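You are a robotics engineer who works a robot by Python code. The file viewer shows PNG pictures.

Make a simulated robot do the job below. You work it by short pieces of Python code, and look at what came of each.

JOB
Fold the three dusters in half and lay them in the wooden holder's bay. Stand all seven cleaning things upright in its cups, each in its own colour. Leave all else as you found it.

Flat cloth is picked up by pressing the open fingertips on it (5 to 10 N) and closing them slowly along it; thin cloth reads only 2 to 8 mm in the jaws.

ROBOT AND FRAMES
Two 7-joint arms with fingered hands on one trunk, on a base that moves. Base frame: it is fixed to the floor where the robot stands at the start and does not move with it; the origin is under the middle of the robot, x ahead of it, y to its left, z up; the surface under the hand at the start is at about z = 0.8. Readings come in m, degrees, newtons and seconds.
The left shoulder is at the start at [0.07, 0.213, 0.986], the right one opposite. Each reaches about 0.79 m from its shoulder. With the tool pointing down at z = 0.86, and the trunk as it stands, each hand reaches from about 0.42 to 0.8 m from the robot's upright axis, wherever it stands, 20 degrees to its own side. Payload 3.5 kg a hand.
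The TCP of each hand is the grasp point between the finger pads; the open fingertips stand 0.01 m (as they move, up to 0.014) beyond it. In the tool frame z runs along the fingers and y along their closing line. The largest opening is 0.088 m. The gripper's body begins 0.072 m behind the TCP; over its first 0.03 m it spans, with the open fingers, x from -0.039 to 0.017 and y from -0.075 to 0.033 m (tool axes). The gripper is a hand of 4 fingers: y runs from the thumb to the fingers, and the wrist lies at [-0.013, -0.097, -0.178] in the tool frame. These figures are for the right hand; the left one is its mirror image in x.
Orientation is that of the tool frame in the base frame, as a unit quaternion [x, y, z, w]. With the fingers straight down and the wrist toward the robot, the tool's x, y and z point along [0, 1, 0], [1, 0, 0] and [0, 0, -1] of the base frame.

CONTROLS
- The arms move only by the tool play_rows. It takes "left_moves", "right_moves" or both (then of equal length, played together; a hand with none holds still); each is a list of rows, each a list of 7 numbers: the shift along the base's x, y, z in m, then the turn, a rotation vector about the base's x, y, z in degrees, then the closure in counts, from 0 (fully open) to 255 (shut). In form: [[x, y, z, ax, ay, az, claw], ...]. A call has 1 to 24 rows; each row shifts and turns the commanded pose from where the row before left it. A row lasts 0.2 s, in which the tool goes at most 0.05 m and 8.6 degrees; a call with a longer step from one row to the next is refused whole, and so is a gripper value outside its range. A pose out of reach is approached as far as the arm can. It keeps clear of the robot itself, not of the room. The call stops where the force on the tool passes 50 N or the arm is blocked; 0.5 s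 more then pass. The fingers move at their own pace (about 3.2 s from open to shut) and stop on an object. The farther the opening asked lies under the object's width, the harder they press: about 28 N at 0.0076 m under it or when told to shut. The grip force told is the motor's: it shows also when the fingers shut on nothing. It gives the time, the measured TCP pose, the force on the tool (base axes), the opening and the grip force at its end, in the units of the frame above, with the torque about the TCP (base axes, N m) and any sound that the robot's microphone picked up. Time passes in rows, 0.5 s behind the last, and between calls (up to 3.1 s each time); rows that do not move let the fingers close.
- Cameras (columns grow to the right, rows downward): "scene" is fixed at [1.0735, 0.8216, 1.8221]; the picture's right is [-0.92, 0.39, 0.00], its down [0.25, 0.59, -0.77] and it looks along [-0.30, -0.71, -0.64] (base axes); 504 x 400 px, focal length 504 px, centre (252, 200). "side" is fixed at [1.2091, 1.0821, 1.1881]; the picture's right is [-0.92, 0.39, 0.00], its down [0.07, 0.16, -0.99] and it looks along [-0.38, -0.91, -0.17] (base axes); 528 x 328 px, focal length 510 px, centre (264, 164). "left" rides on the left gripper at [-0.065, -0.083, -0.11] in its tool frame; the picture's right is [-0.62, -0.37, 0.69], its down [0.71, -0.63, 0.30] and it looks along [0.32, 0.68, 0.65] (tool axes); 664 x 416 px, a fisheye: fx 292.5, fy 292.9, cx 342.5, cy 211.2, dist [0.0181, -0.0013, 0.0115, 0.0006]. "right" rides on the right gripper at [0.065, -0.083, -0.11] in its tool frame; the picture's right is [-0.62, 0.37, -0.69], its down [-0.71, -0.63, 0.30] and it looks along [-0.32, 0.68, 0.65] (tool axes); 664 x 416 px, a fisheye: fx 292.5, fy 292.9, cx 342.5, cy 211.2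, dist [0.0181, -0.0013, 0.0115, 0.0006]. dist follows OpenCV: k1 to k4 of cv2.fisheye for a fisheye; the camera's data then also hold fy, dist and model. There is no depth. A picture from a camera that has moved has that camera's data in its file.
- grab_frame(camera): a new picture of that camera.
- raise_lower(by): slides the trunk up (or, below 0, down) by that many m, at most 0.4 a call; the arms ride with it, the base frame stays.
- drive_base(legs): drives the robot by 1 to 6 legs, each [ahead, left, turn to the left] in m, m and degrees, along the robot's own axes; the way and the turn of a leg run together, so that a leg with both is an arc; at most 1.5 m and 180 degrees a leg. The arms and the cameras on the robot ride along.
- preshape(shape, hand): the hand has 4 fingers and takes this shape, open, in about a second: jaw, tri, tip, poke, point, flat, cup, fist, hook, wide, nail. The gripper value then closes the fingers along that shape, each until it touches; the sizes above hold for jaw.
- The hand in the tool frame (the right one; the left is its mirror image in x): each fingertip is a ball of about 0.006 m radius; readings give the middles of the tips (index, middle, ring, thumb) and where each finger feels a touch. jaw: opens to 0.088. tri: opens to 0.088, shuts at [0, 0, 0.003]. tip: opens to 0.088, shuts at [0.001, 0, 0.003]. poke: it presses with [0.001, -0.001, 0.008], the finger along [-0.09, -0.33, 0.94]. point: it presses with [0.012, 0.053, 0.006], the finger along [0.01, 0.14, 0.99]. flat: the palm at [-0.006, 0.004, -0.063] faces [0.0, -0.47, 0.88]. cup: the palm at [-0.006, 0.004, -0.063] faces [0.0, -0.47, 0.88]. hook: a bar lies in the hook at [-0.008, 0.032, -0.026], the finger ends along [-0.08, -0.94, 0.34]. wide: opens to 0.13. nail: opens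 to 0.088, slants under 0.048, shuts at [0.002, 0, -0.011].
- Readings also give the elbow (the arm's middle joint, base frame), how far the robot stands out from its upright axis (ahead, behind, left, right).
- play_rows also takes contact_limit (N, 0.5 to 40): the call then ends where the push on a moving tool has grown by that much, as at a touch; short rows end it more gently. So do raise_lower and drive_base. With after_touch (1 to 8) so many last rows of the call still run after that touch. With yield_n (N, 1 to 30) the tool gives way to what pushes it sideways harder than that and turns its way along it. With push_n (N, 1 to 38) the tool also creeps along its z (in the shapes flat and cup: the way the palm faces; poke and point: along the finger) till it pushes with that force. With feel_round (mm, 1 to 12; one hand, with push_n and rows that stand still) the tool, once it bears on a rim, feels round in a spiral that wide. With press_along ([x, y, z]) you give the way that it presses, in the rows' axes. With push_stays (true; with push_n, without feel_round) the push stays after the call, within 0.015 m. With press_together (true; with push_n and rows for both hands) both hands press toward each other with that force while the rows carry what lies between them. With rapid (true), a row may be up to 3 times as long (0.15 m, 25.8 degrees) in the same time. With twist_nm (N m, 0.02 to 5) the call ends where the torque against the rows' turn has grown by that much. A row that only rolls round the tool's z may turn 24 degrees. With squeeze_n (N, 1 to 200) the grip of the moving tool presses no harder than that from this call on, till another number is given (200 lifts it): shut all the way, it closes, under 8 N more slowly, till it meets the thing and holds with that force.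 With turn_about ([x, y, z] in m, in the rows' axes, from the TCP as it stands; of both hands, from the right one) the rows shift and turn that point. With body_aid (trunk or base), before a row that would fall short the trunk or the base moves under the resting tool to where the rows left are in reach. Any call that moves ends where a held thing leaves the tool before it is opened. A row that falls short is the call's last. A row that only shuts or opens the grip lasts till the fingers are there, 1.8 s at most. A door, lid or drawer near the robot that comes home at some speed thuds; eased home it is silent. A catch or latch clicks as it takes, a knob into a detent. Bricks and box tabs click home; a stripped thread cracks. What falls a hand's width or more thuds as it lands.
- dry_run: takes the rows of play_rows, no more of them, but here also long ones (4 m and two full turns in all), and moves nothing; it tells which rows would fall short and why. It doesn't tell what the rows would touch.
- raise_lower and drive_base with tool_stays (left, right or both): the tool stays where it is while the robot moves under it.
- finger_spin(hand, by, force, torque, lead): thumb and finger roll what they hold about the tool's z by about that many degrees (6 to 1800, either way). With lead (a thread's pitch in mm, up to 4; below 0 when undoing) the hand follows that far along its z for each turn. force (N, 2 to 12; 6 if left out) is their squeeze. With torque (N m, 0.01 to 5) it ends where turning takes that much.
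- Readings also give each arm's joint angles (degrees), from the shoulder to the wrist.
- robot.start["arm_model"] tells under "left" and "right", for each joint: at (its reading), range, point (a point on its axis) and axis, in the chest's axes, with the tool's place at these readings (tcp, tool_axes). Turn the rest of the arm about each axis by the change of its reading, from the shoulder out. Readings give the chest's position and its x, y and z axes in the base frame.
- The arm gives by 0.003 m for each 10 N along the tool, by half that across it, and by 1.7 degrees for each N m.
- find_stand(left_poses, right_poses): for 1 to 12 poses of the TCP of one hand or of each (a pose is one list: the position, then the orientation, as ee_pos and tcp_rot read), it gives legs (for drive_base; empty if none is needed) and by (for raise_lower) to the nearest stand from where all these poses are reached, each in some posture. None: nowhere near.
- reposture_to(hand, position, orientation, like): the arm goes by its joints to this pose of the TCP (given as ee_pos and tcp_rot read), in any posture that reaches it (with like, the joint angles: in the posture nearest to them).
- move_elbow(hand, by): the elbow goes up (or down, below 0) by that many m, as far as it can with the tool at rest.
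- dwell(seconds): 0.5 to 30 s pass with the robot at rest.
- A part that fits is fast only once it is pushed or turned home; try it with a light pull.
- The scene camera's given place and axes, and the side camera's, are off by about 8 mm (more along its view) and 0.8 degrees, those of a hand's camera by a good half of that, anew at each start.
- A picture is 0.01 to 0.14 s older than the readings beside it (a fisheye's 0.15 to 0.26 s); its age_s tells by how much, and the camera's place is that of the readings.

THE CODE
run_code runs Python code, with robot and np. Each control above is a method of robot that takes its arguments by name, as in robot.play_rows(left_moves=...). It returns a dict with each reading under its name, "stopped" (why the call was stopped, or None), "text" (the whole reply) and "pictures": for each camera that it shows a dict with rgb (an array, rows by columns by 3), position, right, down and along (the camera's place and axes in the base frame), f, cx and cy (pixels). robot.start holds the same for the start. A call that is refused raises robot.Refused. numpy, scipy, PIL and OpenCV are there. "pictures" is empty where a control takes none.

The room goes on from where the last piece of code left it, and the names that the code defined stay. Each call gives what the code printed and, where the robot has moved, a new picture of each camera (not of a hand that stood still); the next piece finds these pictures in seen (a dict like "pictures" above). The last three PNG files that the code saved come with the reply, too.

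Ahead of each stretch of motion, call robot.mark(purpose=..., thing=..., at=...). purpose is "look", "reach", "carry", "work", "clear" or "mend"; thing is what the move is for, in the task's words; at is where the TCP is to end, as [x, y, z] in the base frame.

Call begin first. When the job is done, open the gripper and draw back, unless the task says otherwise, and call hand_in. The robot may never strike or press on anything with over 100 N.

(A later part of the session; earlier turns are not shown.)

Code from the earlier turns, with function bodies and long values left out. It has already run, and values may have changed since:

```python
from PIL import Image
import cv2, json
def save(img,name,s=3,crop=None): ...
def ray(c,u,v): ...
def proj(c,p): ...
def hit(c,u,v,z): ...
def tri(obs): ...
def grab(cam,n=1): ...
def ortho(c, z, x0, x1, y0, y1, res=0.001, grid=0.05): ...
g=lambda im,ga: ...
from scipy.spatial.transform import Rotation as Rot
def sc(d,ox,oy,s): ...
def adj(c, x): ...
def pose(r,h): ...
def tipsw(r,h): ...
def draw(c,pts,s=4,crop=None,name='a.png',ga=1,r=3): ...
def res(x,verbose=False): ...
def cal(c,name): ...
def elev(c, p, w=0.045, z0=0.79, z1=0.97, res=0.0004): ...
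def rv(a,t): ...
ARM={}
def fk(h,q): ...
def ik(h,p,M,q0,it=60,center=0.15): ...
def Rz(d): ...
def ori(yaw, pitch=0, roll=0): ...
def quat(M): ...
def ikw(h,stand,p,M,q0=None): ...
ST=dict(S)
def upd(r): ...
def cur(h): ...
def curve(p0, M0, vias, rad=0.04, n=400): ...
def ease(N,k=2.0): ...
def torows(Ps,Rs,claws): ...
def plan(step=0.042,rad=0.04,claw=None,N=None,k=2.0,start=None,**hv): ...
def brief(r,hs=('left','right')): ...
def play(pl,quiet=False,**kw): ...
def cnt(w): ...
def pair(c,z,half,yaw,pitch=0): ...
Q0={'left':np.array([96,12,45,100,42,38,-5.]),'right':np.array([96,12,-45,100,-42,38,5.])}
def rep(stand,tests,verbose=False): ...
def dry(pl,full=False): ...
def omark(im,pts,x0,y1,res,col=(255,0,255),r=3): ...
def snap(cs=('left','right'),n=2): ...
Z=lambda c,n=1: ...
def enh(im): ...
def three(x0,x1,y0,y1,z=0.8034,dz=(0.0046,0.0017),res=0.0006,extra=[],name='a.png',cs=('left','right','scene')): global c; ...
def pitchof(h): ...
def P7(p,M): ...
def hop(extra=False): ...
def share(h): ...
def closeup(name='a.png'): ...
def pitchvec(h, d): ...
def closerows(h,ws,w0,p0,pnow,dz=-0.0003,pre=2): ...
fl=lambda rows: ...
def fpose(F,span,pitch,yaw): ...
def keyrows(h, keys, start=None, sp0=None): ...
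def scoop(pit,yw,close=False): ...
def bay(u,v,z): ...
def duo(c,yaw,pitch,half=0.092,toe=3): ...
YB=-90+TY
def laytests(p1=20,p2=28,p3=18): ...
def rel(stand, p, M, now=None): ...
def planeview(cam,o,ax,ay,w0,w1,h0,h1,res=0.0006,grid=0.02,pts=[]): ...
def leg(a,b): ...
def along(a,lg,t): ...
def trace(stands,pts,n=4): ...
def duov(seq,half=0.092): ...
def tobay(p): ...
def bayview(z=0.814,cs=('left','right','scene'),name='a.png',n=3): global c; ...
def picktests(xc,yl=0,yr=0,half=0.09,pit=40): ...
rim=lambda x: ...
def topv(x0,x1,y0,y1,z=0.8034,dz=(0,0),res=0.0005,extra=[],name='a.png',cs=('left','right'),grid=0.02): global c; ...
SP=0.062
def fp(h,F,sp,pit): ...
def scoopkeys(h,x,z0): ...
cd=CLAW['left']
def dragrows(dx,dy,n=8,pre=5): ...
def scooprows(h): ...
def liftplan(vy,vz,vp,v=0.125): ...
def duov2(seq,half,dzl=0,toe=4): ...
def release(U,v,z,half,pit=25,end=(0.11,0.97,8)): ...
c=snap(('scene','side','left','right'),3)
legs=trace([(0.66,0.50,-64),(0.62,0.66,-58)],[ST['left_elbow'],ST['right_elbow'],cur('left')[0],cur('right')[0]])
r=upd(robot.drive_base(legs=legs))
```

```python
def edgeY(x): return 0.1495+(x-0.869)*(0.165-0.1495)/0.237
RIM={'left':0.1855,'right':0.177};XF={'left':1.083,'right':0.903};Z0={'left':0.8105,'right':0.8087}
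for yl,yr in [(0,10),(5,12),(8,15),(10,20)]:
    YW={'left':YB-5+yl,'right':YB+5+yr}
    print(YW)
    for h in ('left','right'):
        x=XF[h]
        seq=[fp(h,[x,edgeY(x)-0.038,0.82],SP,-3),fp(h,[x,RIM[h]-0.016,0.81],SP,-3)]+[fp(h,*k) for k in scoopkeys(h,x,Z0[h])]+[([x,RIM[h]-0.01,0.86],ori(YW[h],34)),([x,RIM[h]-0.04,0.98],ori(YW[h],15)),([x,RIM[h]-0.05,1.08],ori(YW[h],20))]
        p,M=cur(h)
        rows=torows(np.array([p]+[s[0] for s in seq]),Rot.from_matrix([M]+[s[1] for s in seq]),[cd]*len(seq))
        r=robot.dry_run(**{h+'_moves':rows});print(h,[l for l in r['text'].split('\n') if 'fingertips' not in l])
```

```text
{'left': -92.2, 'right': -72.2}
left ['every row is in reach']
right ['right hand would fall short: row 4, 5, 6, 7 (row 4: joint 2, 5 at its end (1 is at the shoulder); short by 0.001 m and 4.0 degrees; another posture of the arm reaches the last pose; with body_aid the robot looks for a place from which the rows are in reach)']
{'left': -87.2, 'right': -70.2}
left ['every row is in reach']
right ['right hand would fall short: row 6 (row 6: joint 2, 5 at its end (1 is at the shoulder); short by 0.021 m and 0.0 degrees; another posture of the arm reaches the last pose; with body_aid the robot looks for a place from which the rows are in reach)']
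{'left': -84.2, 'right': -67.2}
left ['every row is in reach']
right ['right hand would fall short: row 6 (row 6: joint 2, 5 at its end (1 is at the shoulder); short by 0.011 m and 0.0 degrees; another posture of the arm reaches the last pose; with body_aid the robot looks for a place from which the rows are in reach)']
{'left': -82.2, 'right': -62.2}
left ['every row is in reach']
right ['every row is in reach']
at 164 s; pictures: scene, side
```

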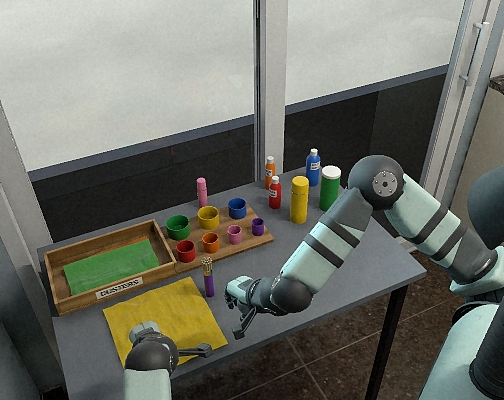

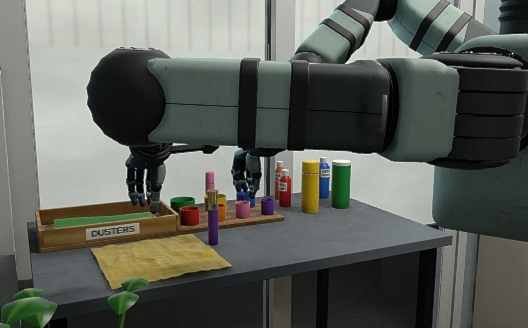

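```python
def skeys(h,x,z0,P=40):
    return [([x,RIM[h]-0.013,z0+0.004],SP+0.002,12),([x,RIM[h]-0.016,z0+0.005],SP,P-2),([x,RIM[h]-0.028,z0+0.004],0.050,P),([x,RIM[h]+0.000,z0+0.0045],0.012,P)]
h='right'
for yw in (-70,-67,-65,-62,-58):
  for P in (34,37,40):
    YW[h]=yw;x=XF[h]
    seq=[fp(h,[x,edgeY(x)-0.038,0.82],SP,-3),fp(h,[x,RIM[h]-0.016,0.81],SP,-3)]+[fp(h,*k) for k in skeys(h,x,Z0[h],P)]+[([x,RIM[h]-0.01,0.86],ori(YW[h],P-8)),([x,RIM[h]-0.04,0.98],ori(YW[h],15)),([x,RIM[h]-0.05,1.08],ori(YW[h],20))]
    p,M=cur(h)
    rows=torows(np.array([p]+[s[0] for s in seq]),Rot.from_matrix([M]+[s[1] for s in seq]),[cd]*len(seq))
    r=robot.dry_run(**{h+'_moves':rows});print(yw,P,[l[:130] for l in r['text'].split('\n') if 'fingertips' not in l])
print(ARM['right']['range'] if 'range' in ARM['right'] else ARM['right'].keys())
for zc in (1.158,1.12,1.08,1.04):
    rep((0.6243,0.6626,-58,zc),picktests(0.992,5,12))
```

```text
-70 34 ['every row is in reach']
-70 37 ['right hand would fall short: row 6 (row 6: joint 2, 5 at its end (1 is at the shoulder); short by 0.005 m and 0.0 degrees; another']
-70 40 ['right hand would fall short: row 6 (row 6: joint 2, 5 at its end (1 is at the shoulder); short by 0.02 m and 0.0 degrees; another ']
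-67 34 ['every row is in reach']
-67 37 ['every row is in reach']
-67 40 ['right hand would fall short: row 6 (row 6: joint 2, 5 at its end (1 is at the shoulder); short by 0.011 m and 0.0 degrees; another']
-65 34 ['every row is in reach']
-65 37 ['every row is in reach']
-65 40 ['every row is in reach']
-62 34 ['every row is in reach']
-62 37 ['every row is in reach']
-62 40 ['every row is in reach']
-58 34 ['every row is in reach']
-58 37 ['every row is in reach']
-58 40 ['every row is in reach']
dict_keys(['at', 'rg', 'pt', 'ax', 'tcp', 'T'])
(0.6243, 0.6626, -58, 1.158) pressl:26 pressr:16 dragl:37 dragr:16 scl:28 scr:19 cll:33 clr:10 upl:41 upr:19
(0.6243, 0.6626, -58, 1.12) pressl:28 pressr:16 dragl:39 dragr:17 scl:30 scr:0(!0.050) cll:35 clr:0(!0.029) upl:39 upr:18
(0.6243, 0.6626, -58, 1.08) pressl:30 pressr:17 dragl:40 dragr:17 scl:34 scr:0(!0.062) cll:39 clr:0(!0.032) upl:37 upr:17
(0.6243, 0.6626, -58, 1.04) pressl:31 pressr:16 dragl:41 dragr:16 scl:39 scr:0(!0.057) cll:44 clr:0(!0.025) upl:34 upr:15
at 164 s; pictures: scene, side
```

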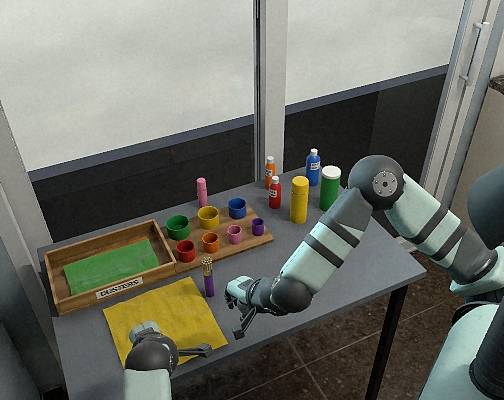

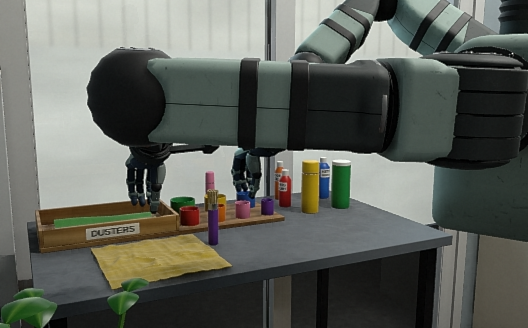

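```python
YW={'left':-91.0,'right':-64.0}
X0={'left':1.082,'right':0.899}
tg={h:fp(h,[X0[h],edgeY(X0[h])-0.038,Z0[h]+0.011],SP,-3) for h in X0}
pl=plan(**{h:[(tg[h][0]+[0,0.005,0.05],tg[h][1]),tg[h]] for h in tg},claw=cd,step=0.036)
r=dry(pl)
if 'every row' in r['text']:
    robot.mark(purpose='reach',thing='yellow duster',at=list(map(float,tg['right'][0])))
    play(pl)
    topv(0.82,1.16,0.02,0.24,z=0.805,res=0.0004,extra=[[x,rim(x),0.8] for x in np.arange(0.82,1.18,0.04)])
    print(tipsw(ST,'left').round(4),tipsw(ST,'right').round(4))
```

```text
every row is in reach
t 166.3 stopped None base [0.6243, 0.6626, -58.0] chest z 1.1578
left [1.0813, 0.1564, 0.8258] F [0.2, 0.1, -0.2] T [-0.03, 0.03, 0.0] w 0.0492 gf 0.1 q [83.7, 17.3, 78.9, 45.9, 42.1, -5.5, -90.2]
right [0.8849, 0.1403, 0.8248] F [-0.2, 0.1, 0.3] T [0.02, -0.01, 0.0] w 0.0486 gf 0.1 q [107.1, -1.2, 38.3, 83.0, 40.9, 11.8, 2.6]
  left joints allow a turn about the tool's z of : [20.0, -80.0]
  right joints allow a turn about the tool's z of : [50.0, -110.0]
  stops so far : 1
[[1.0755 0.1259 0.8201]
 [1.0903 0.125  0.8211]
 [1.1039 0.1243 0.8228]
 [1.0814 0.1868 0.825 ]] [[0.9026 0.1153 0.8201]
 [0.8893 0.1082 0.8196]
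 [0.8784 0.1015 0.8219]
 [0.8714 0.1682 0.824 ]]
at 166 s; pictures: scene, right, left, side, a.png
```

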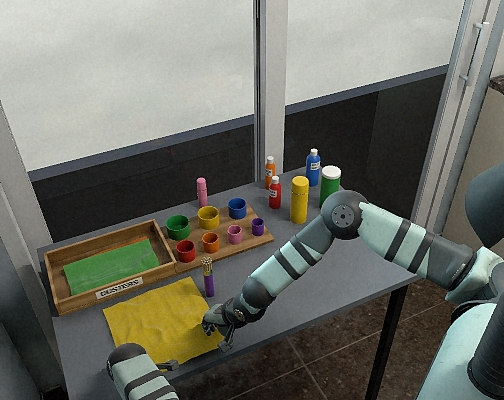

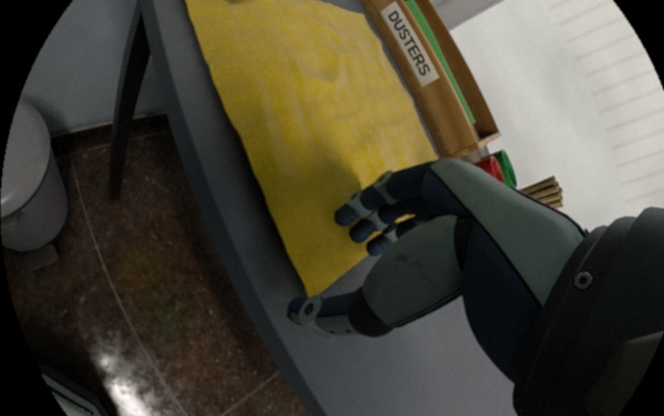

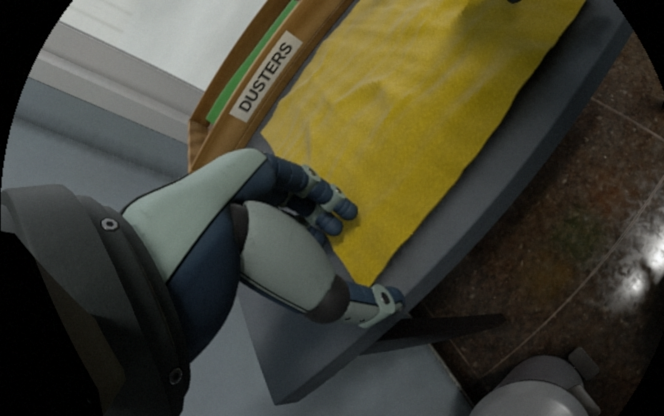

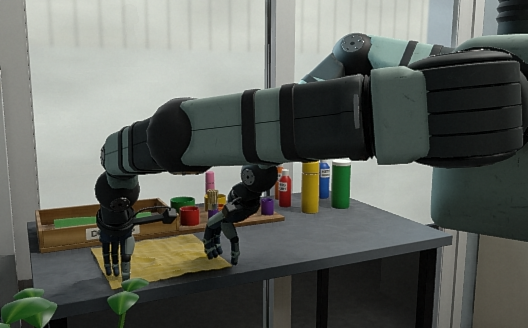

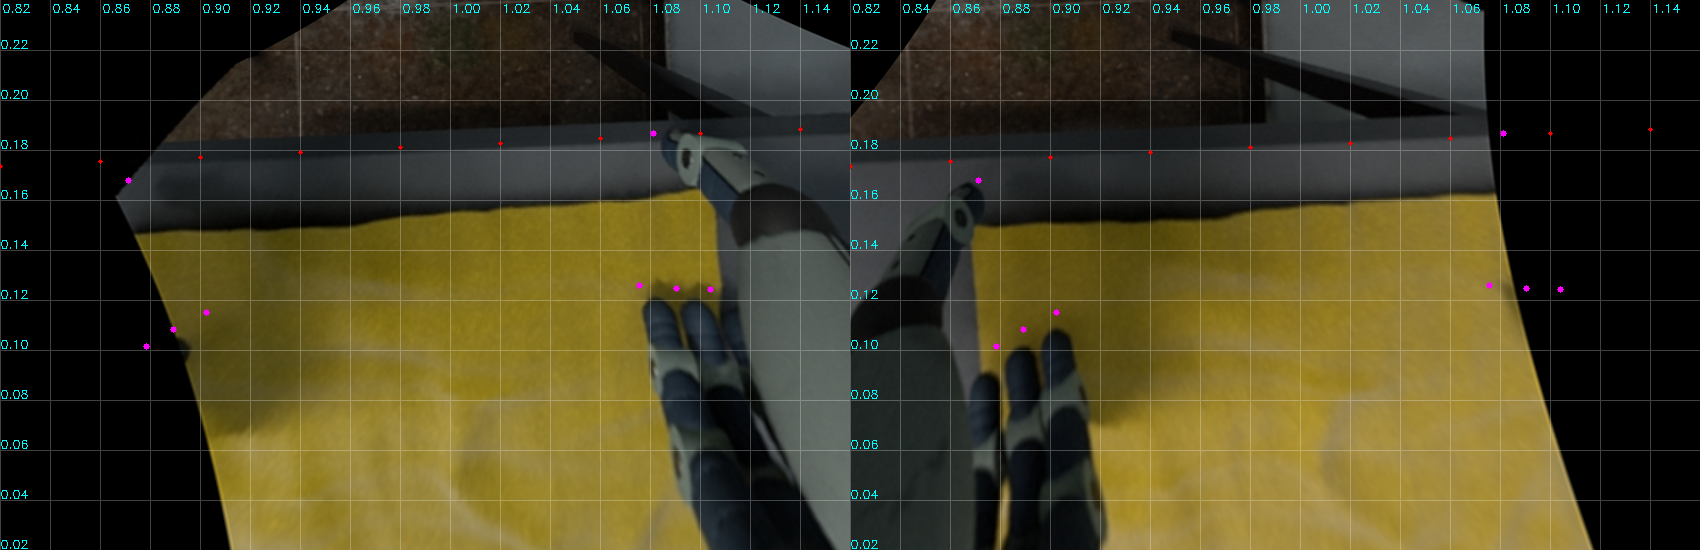

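```python
pl={'left_moves':dragrows(0.015,0.045),'right_moves':dragrows(0.015,0.048)}
robot.mark(purpose='work',thing='yellow duster',at=[0.900,0.188,0.813])
r=play(pl,push_n=6)
topv(0.84,1.18,0.06,0.26,z=0.805,res=0.0004,extra=[[x,rim(x),0.8] for x in np.arange(0.82,1.18,0.04)])
print(tipsw(ST,'left').round(4),tipsw(ST,'right').round(4))
```

```text
t 169.6 stopped None base [0.6243, 0.6626, -58.0] chest z 1.1578
left [1.095, 0.2003, 0.8135] F [-1.7, -1.5, 5.8] T [-0.18, -0.03, -0.04] w 0.0472 gf 0.0 q [82.6, 28.9, 78.8, 61.6, 39.0, -0.6, -89.0]
right [0.8987, 0.1862, 0.8123] F [-0.4, -3.1, 4.4] T [-0.13, 0.0, -0.02] w 0.0488 gf 0.1 q [105.6, -6.6, 40.6, 85.3, 45.6, 15.3, 9.8]
  left joints allow a turn about the tool's z of : [40.0, -80.0]
  right joints allow a turn about the tool's z of : [40.0, -130.0]
  stops so far : 1
[[1.09   0.1704 0.8094]
 [1.1038 0.1724 0.8103]
 [1.1175 0.1682 0.811 ]
 [1.0954 0.2321 0.813 ]] [[0.9163 0.1611 0.8079]
 [0.9044 0.1546 0.808 ]
 [0.8921 0.1474 0.8099]
 [0.8847 0.2152 0.8124]]
at 170 s; pictures: scene, right, left, side, a.png
```

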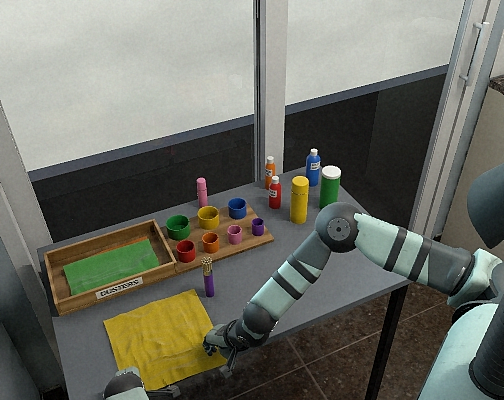

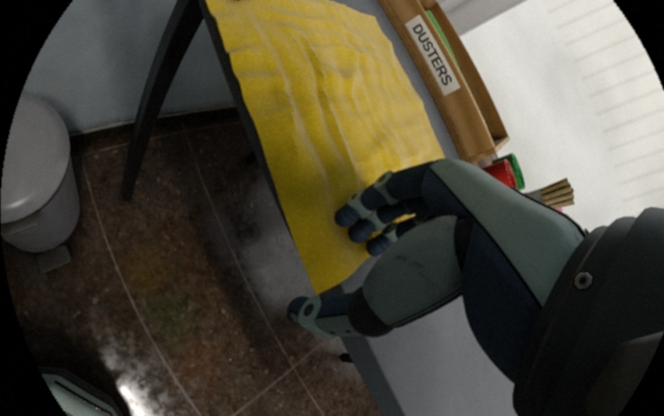

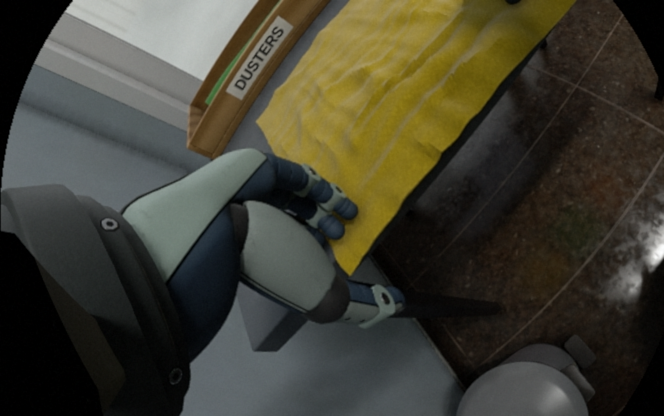

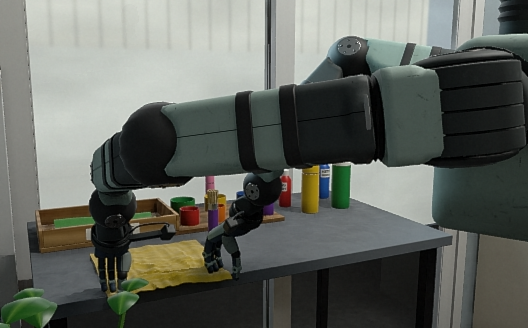

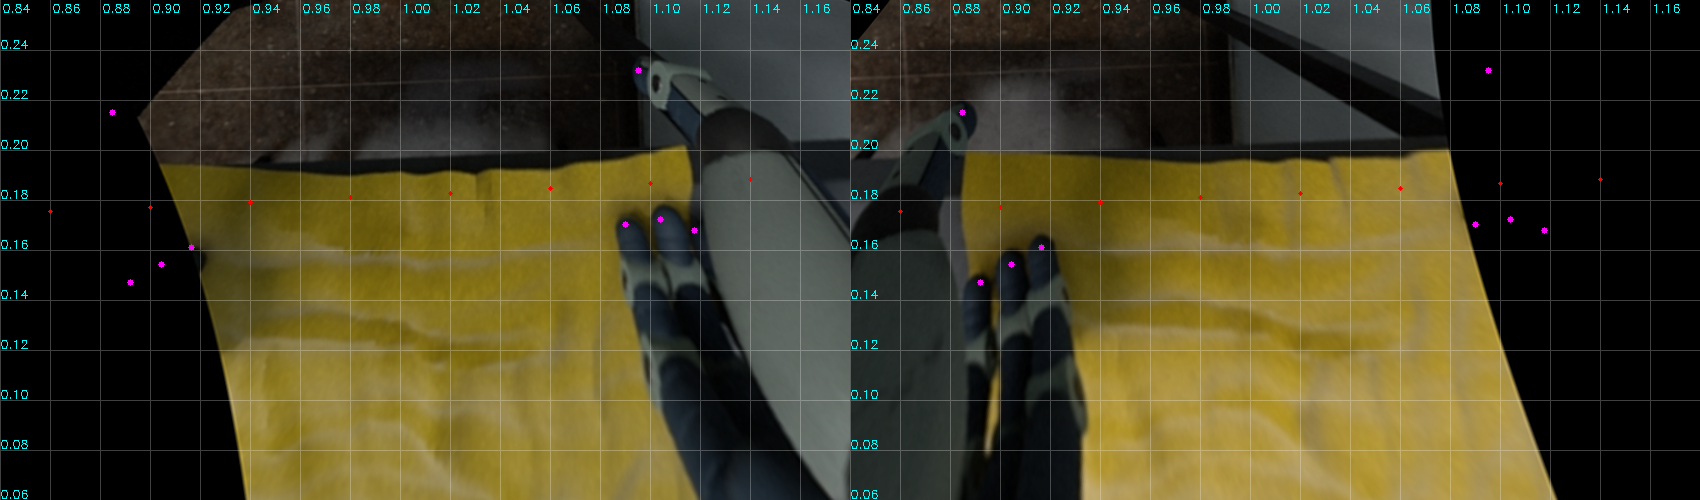

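```python
c=snap(('scene','side','left','right'),4)
A=cv2.resize(c['side']['rgb'][230:320,80:260],None,fx=8,fy=8,interpolation=cv2.INTER_CUBIC)
B=cv2.resize(c['scene']['rgb'][310:400,80:260],None,fx=8,fy=8,interpolation=cv2.INTER_CUBIC)
for im,k,o in ((A,'side',(80,230)),(B,'scene',(80,310))):
    for x in np.arange(0.88,1.13,0.02):
        q=(proj(c[k],[x,rim(x),0.802])-o)*8;cv2.circle(im,(int(q[0]),int(q[1])),3,(255,0,0),-1)
        q=(proj(c[k],[x,rim(x),0.772])-o)*8;cv2.circle(im,(int(q[0]),int(q[1])),3,(0,0,255),-1)
Image.fromarray(np.vstack([A,B])).save('a.png');closeup('b.png')
```

```text
at 170 s; pictures: a.png, b.png
```

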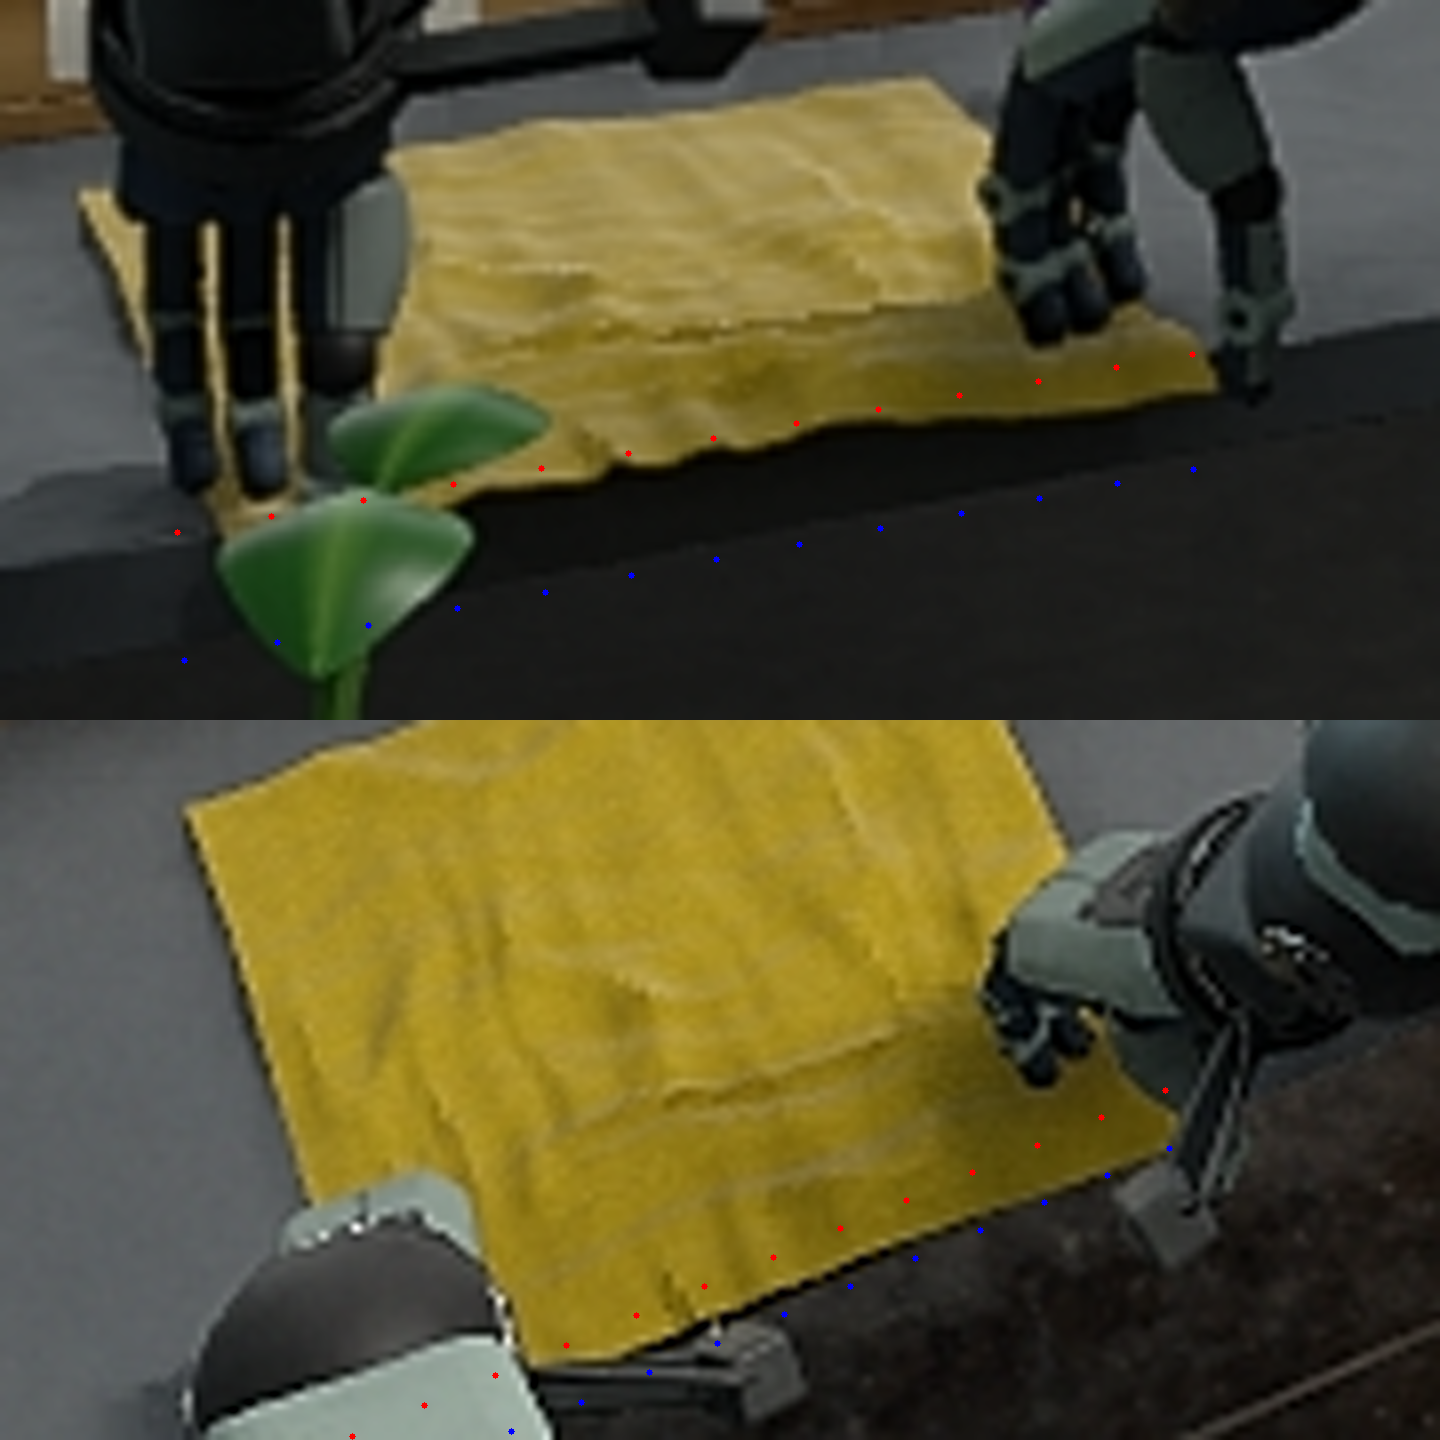

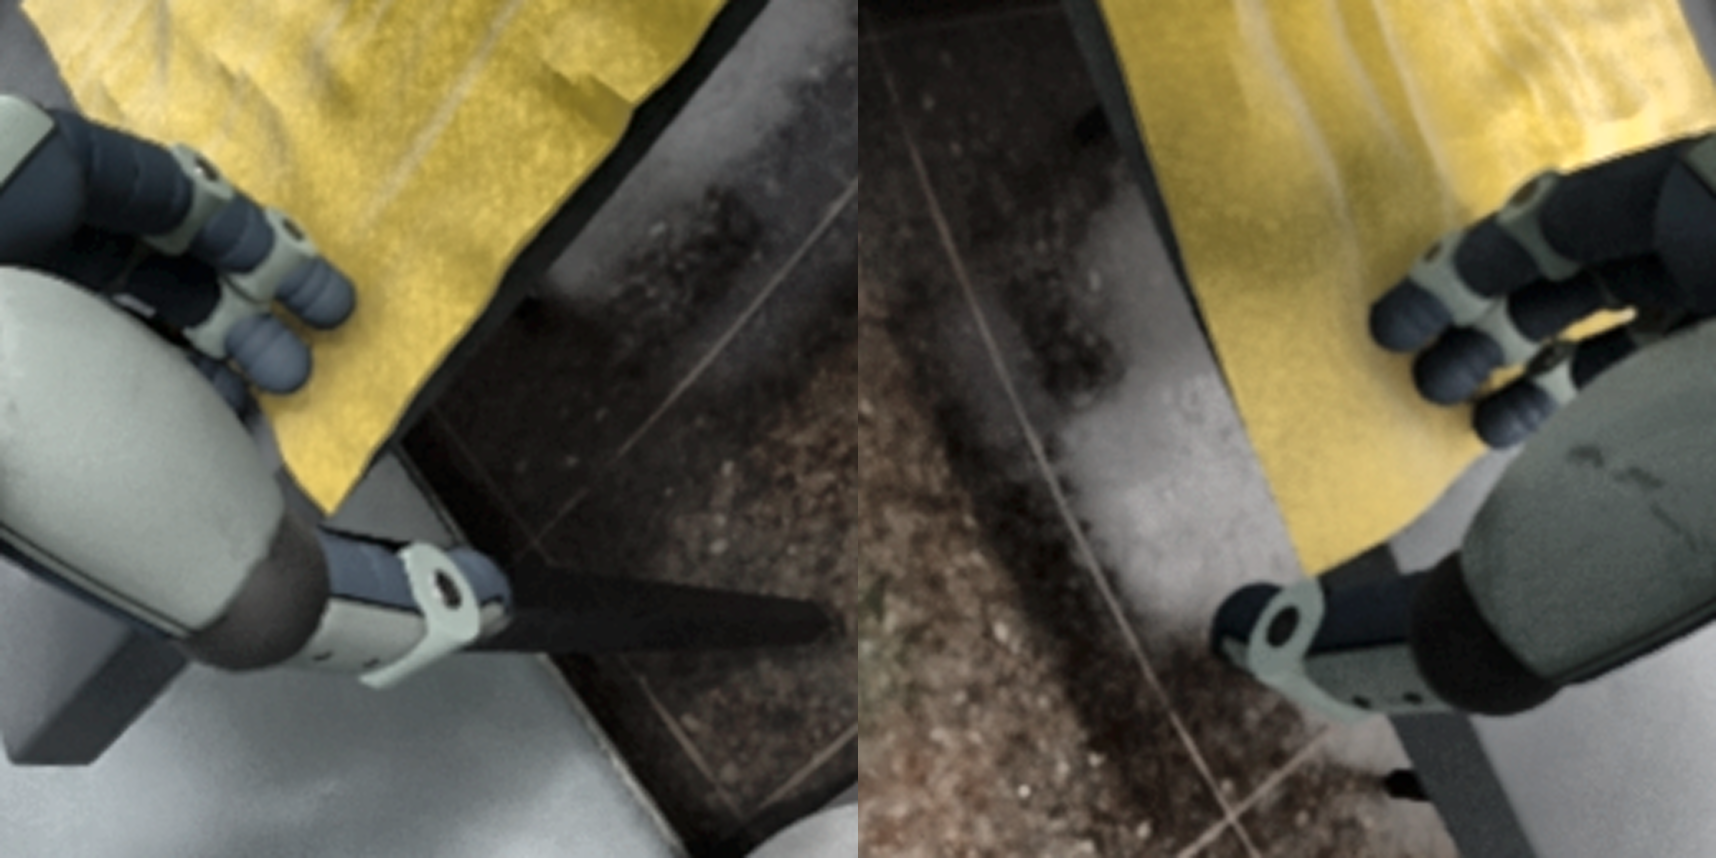

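```python
pl={'left_moves':fl([[0,0.002,0,0,0,0,cd],[0,0.0025,0,0,0,0,cd],[0,0.0025,0,0,0,0,cd],[0,0.0015,0,0,0,0,cd]])}
robot.mark(purpose='work',thing='yellow duster',at=[1.095,0.209,0.813])
r=play(pl,push_n=7)
topv(0.84,1.18,0.06,0.26,z=0.805,res=0.0004,extra=[[x,rim(x),0.8] for x in np.arange(0.82,1.18,0.04)])
print(tipsw(ST,'left').round(4),tipsw(ST,'right').round(4))
```

```text
t 171.1 stopped None base [0.6243, 0.6626, -58.0] chest z 1.1578
left [1.0952, 0.2082, 0.8144] F [-1.1, -2.3, 7.2] T [-0.27, 0.0, -0.08] w 0.0508 gf 0.0 q [82.6, 30.9, 78.8, 64.8, 38.7, 0.5, -88.6]
  left joints allow a turn about the tool's z of : [40.0, -90.0]
  stops so far : 1
[[1.0901 0.1775 0.8102]
 [1.1038 0.1727 0.8085]
 [1.1177 0.176  0.8121]
 [1.0956 0.24   0.8137]] [[0.9169 0.1622 0.8084]
 [0.9039 0.1545 0.807 ]
 [0.8926 0.1485 0.8103]
 [0.8852 0.2163 0.8129]]
at 171 s; pictures: scene, left, side, a.png
```

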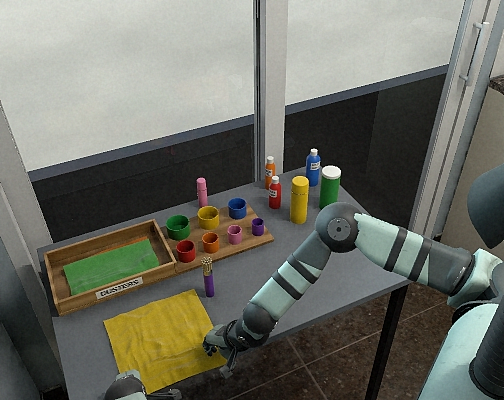

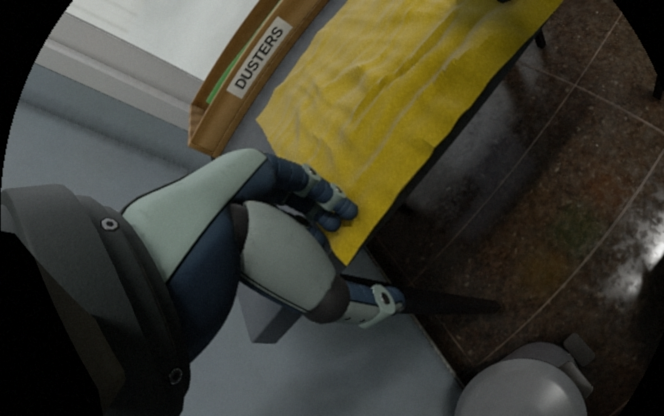

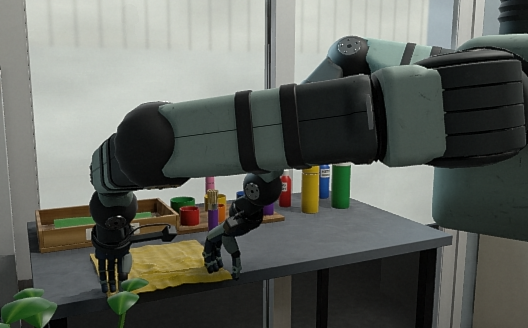

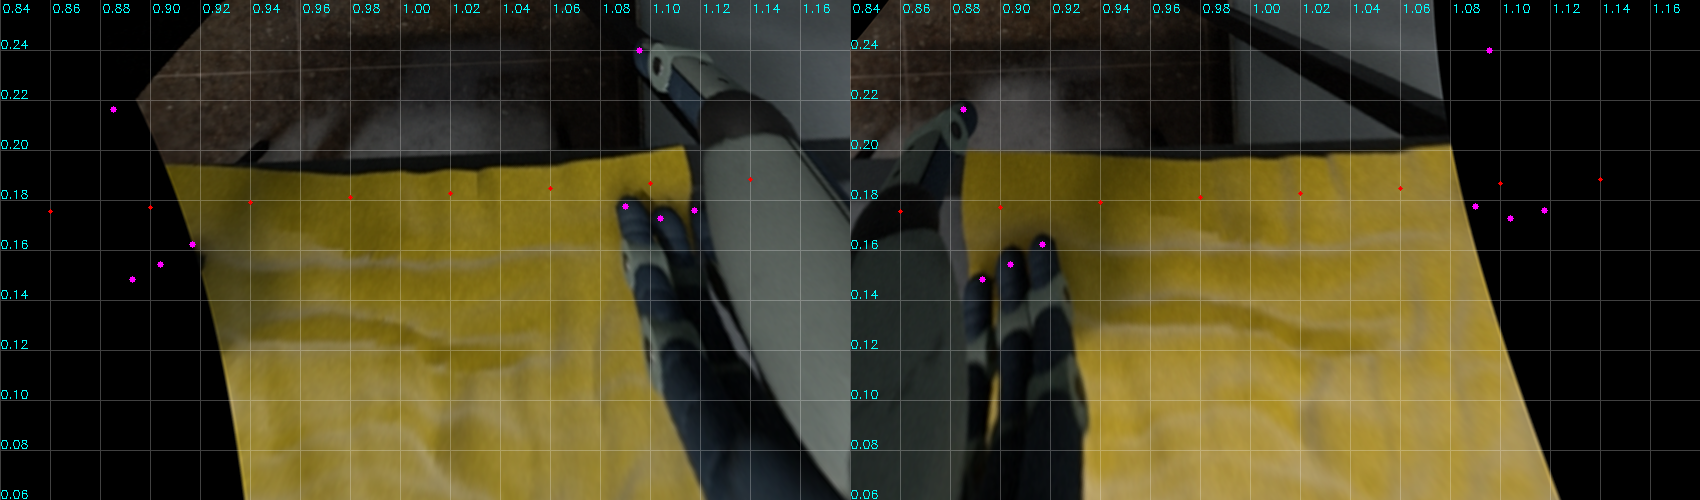

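```python
pl={'left_moves':fl([[0,0.0015,0.0005,0,0,0,cd],[0,0.0015,0.0007,0,0,0,cd],[0,0.001,0.0007,0,0,0,cd],[0,0.0,0.001,0,0,0,cd]])}
robot.mark(purpose='work',thing='yellow duster',at=[1.095,0.212,0.817])
r=play(pl)
topv(0.84,1.18,0.06,0.26,z=0.805,res=0.0004,extra=[[x,rim(x),0.8] for x in np.arange(0.82,1.18,0.04)])
print(tipsw(ST,'left').round(4),tipsw(ST,'right').round(4))
```

```text
t 173.1 stopped None base [0.6243, 0.6626, -58.0] chest z 1.1578
left [1.097, 0.2145, 0.8128] F [0.1, 1.0, 0.4] T [-0.02, 0.03, 0.0] w 0.0484 gf 0.1 q [82.9, 31.6, 78.5, 65.8, 39.5, 0.7, -88.2]
  left joints allow a turn about the tool's z of : [40.0, -90.0]
  stops so far : 1
[[1.0915 0.1851 0.8086]
 [1.1056 0.184  0.8086]
 [1.1196 0.1824 0.8099]
 [1.0973 0.2463 0.8126]] [[0.9168 0.1627 0.8081]
 [0.905  0.1564 0.8081]
 [0.8926 0.149  0.8101]
 [0.8852 0.2168 0.8127]]
at 173 s; pictures: scene, left, side, a.png
```

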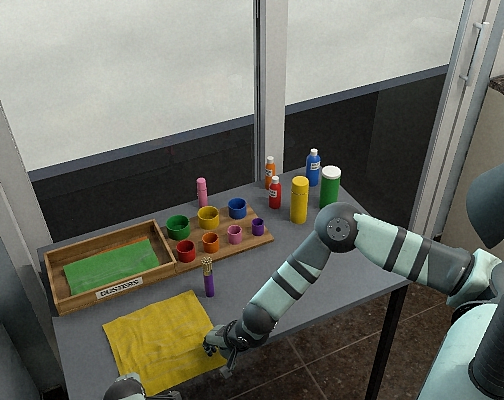

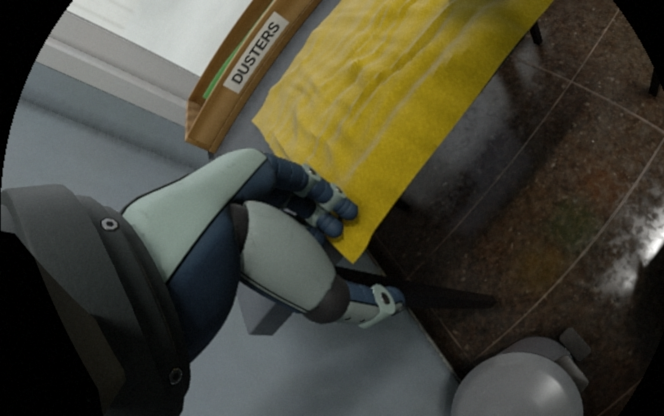

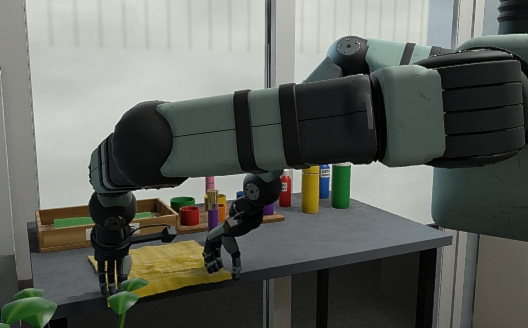

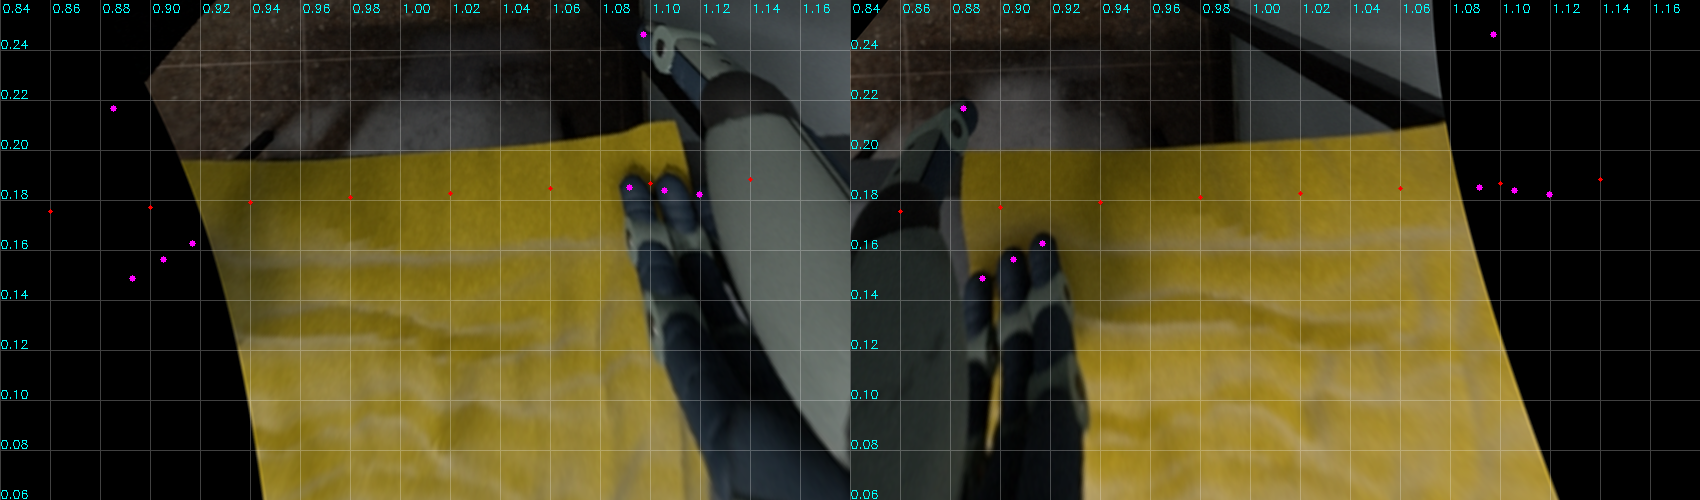

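```python
RIM={'left':0.1845,'right':0.1775};XF={'left':1.089,'right':0.913};Z0={'left':0.810,'right':0.8082}
def scooprows2(h,inw):
    p,M=cur(h);F=p+M[:,1]*SP/2+M[:,2]*0.003;x=XF[h];z0=Z0[h];R=RIM[h]
    ks=[(1,[F[0],F[1]+0.0005,z0+0.007],SP,0,YW[h]),(2,[x,R-0.011,z0+0.007],SP+0.002,13,YW[h]),(4,[x,R-0.015,z0+0.006],SP,38,YW[h]),(3,[x,R-inw,z0+0.005],0.050,40,YW[h])]
    return keyrows(h,ks,sp0=SP)
pl={'left_moves':scooprows2('left',0.028),'right_moves':scooprows2('right',0.025)}
r=dry(pl)
if 'every row' in r['text']:
    robot.mark(purpose='reach',thing='yellow duster',at=[0.905,0.172,0.80])
    play(pl)
    c=snap(('left','right','side'));closeup()
    print(tipsw(ST,'left').round(4),tipsw(ST,'right').round(4))
    Image.fromarray(cv2.resize(c['side']['rgb'][230:320,80:260],None,fx=8,fy=8,interpolation=cv2.INTER_CUBIC)).save('b.png')
```

```text
every row is in reach
t 175.6 stopped None base [0.6243, 0.6626, -58.0] chest z 1.1589
left [1.0901, 0.1775, 0.8003] F [-0.8, -0.1, -1.3] T [-0.16, 0.04, 0.06] w 0.0364 gf 0.0 q [58.1, 38.1, 82.7, 67.9, -20.8, -2.5, -104.1]
right [0.9042, 0.1727, 0.7971] F [-0.3, 0.0, 0.1] T [0.02, 0.0, 0.01] w 0.0392 gf 0.1 q [80.4, -10.3, 45.5, 77.7, 75.9, 75.6, 30.4]
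  left joints allow a turn about the tool's z of : [80.0, -130.0]
  right joints allow a turn about the tool's z of : [130.0, -30.0]
  stops so far : 1
[[1.0848 0.1584 0.8138]
 [1.1001 0.1561 0.8137]
 [1.1128 0.1561 0.8156]
 [1.0904 0.1935 0.7845]] [[0.9181 0.1561 0.8104]
 [0.9062 0.1488 0.8112]
 [0.8929 0.1437 0.8134]
 [0.8964 0.1886 0.7795]]
at 176 s; pictures: scene, right, left, side, a.png, b.png
```

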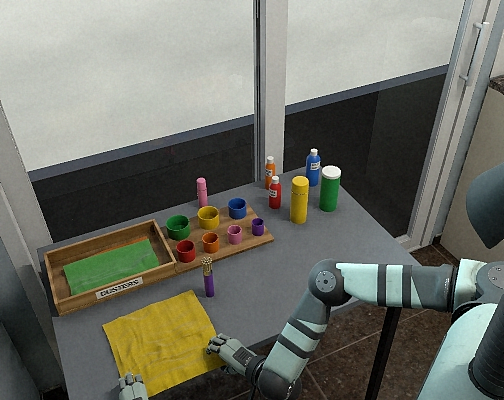

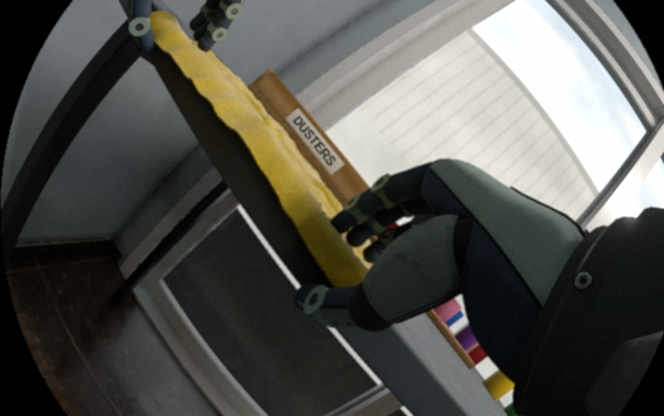

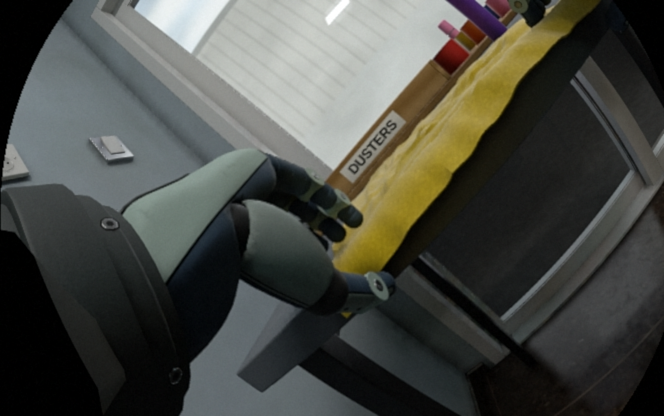

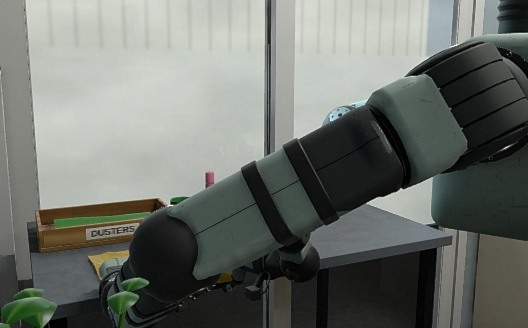

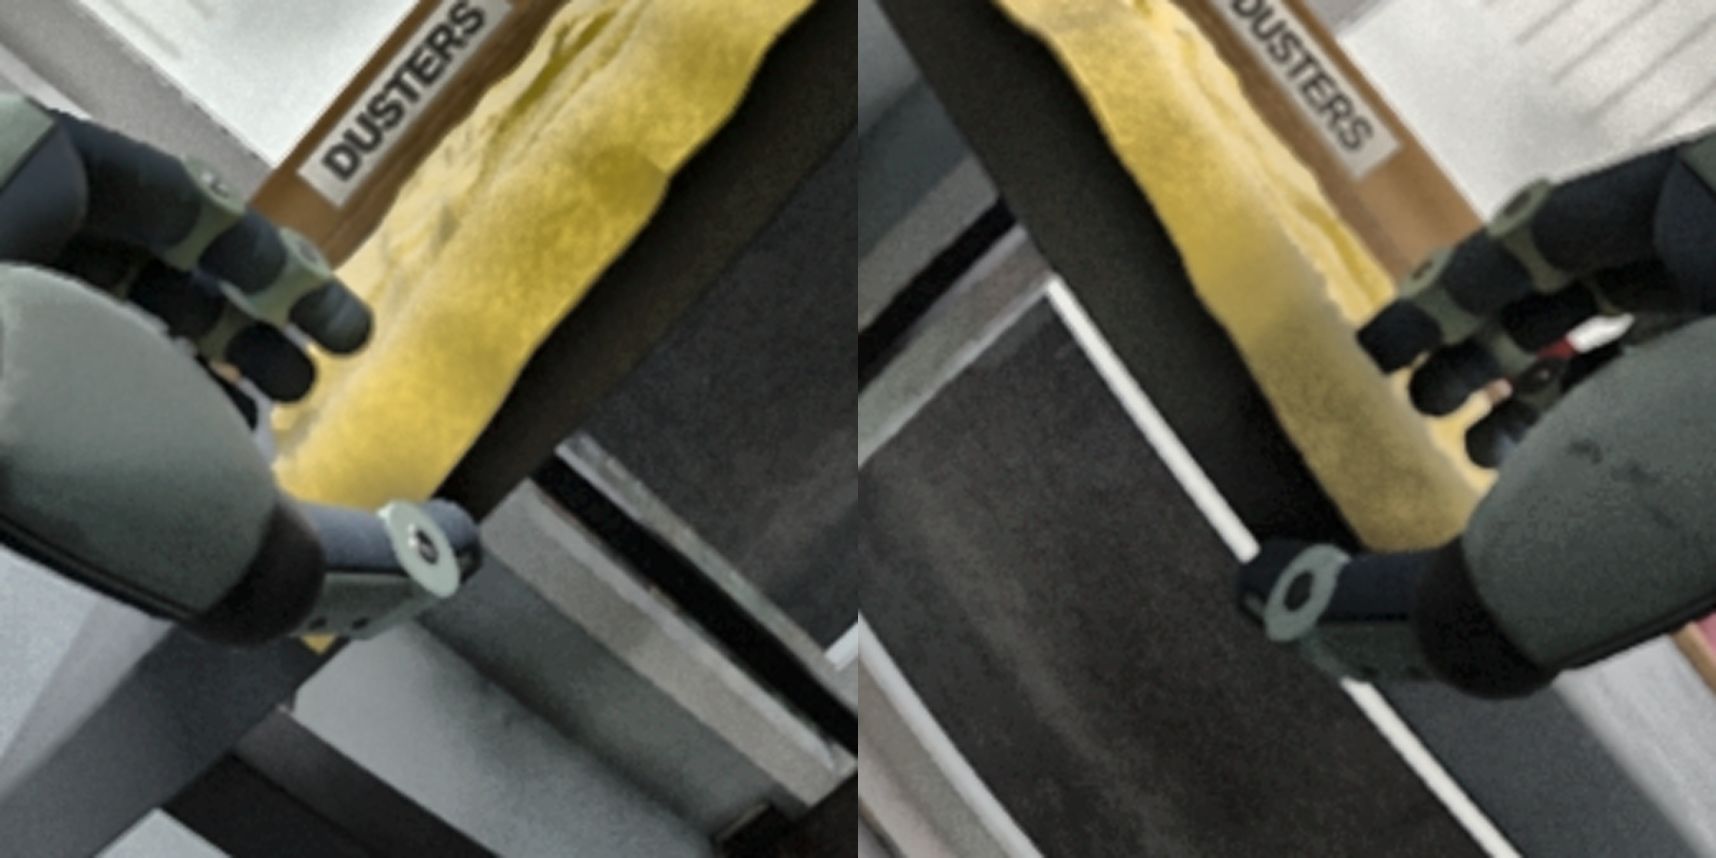

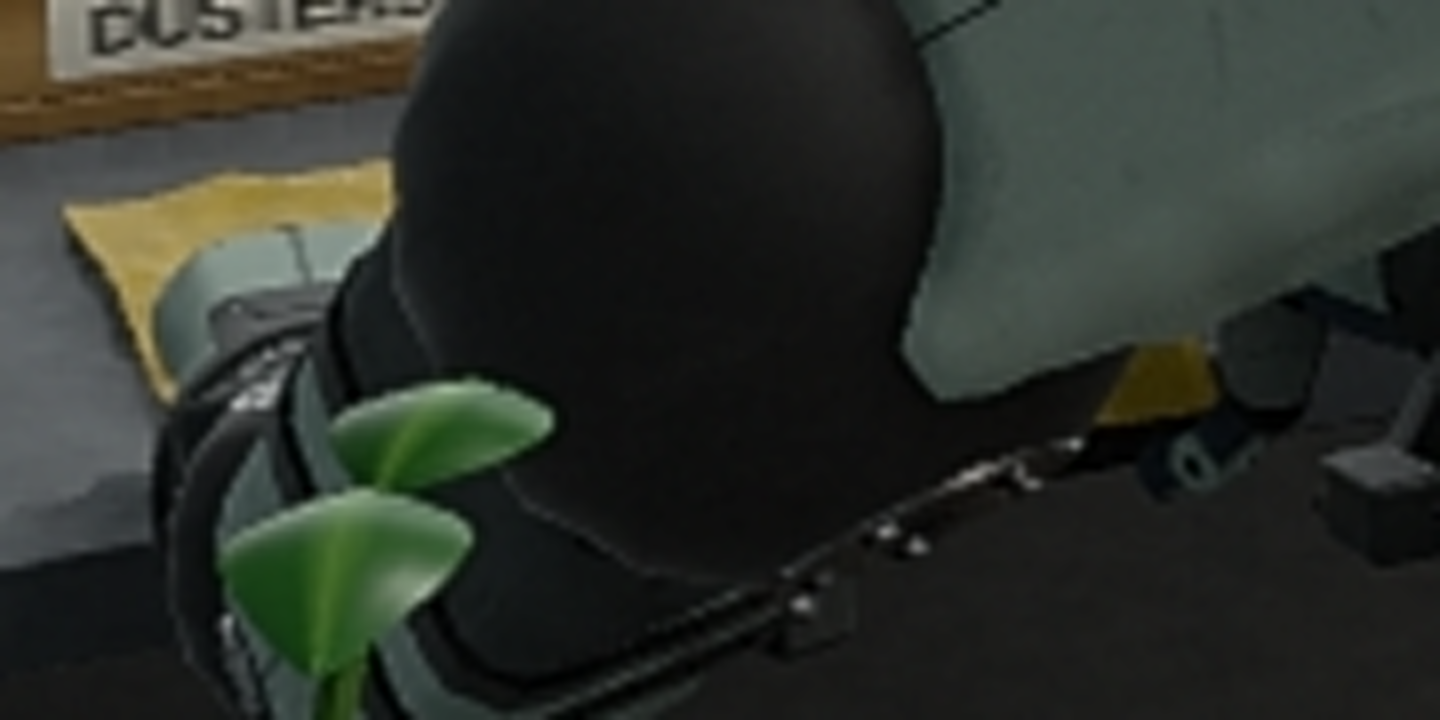

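```python
c=snap(('left','right'),5)
A=cv2.resize(g(c['right']['rgb'],0.6)[0:110,100:260],None,fx=7,fy=7,interpolation=cv2.INTER_CUBIC)
B=cv2.resize(g(c['left']['rgb'],0.6)[230:340,300:420],None,fx=7,fy=7,interpolation=cv2.INTER_CUBIC)
Image.fromarray(np.hstack([A,B])).save('a.png')
```

```text
at 176 s; pictures: a.png
```

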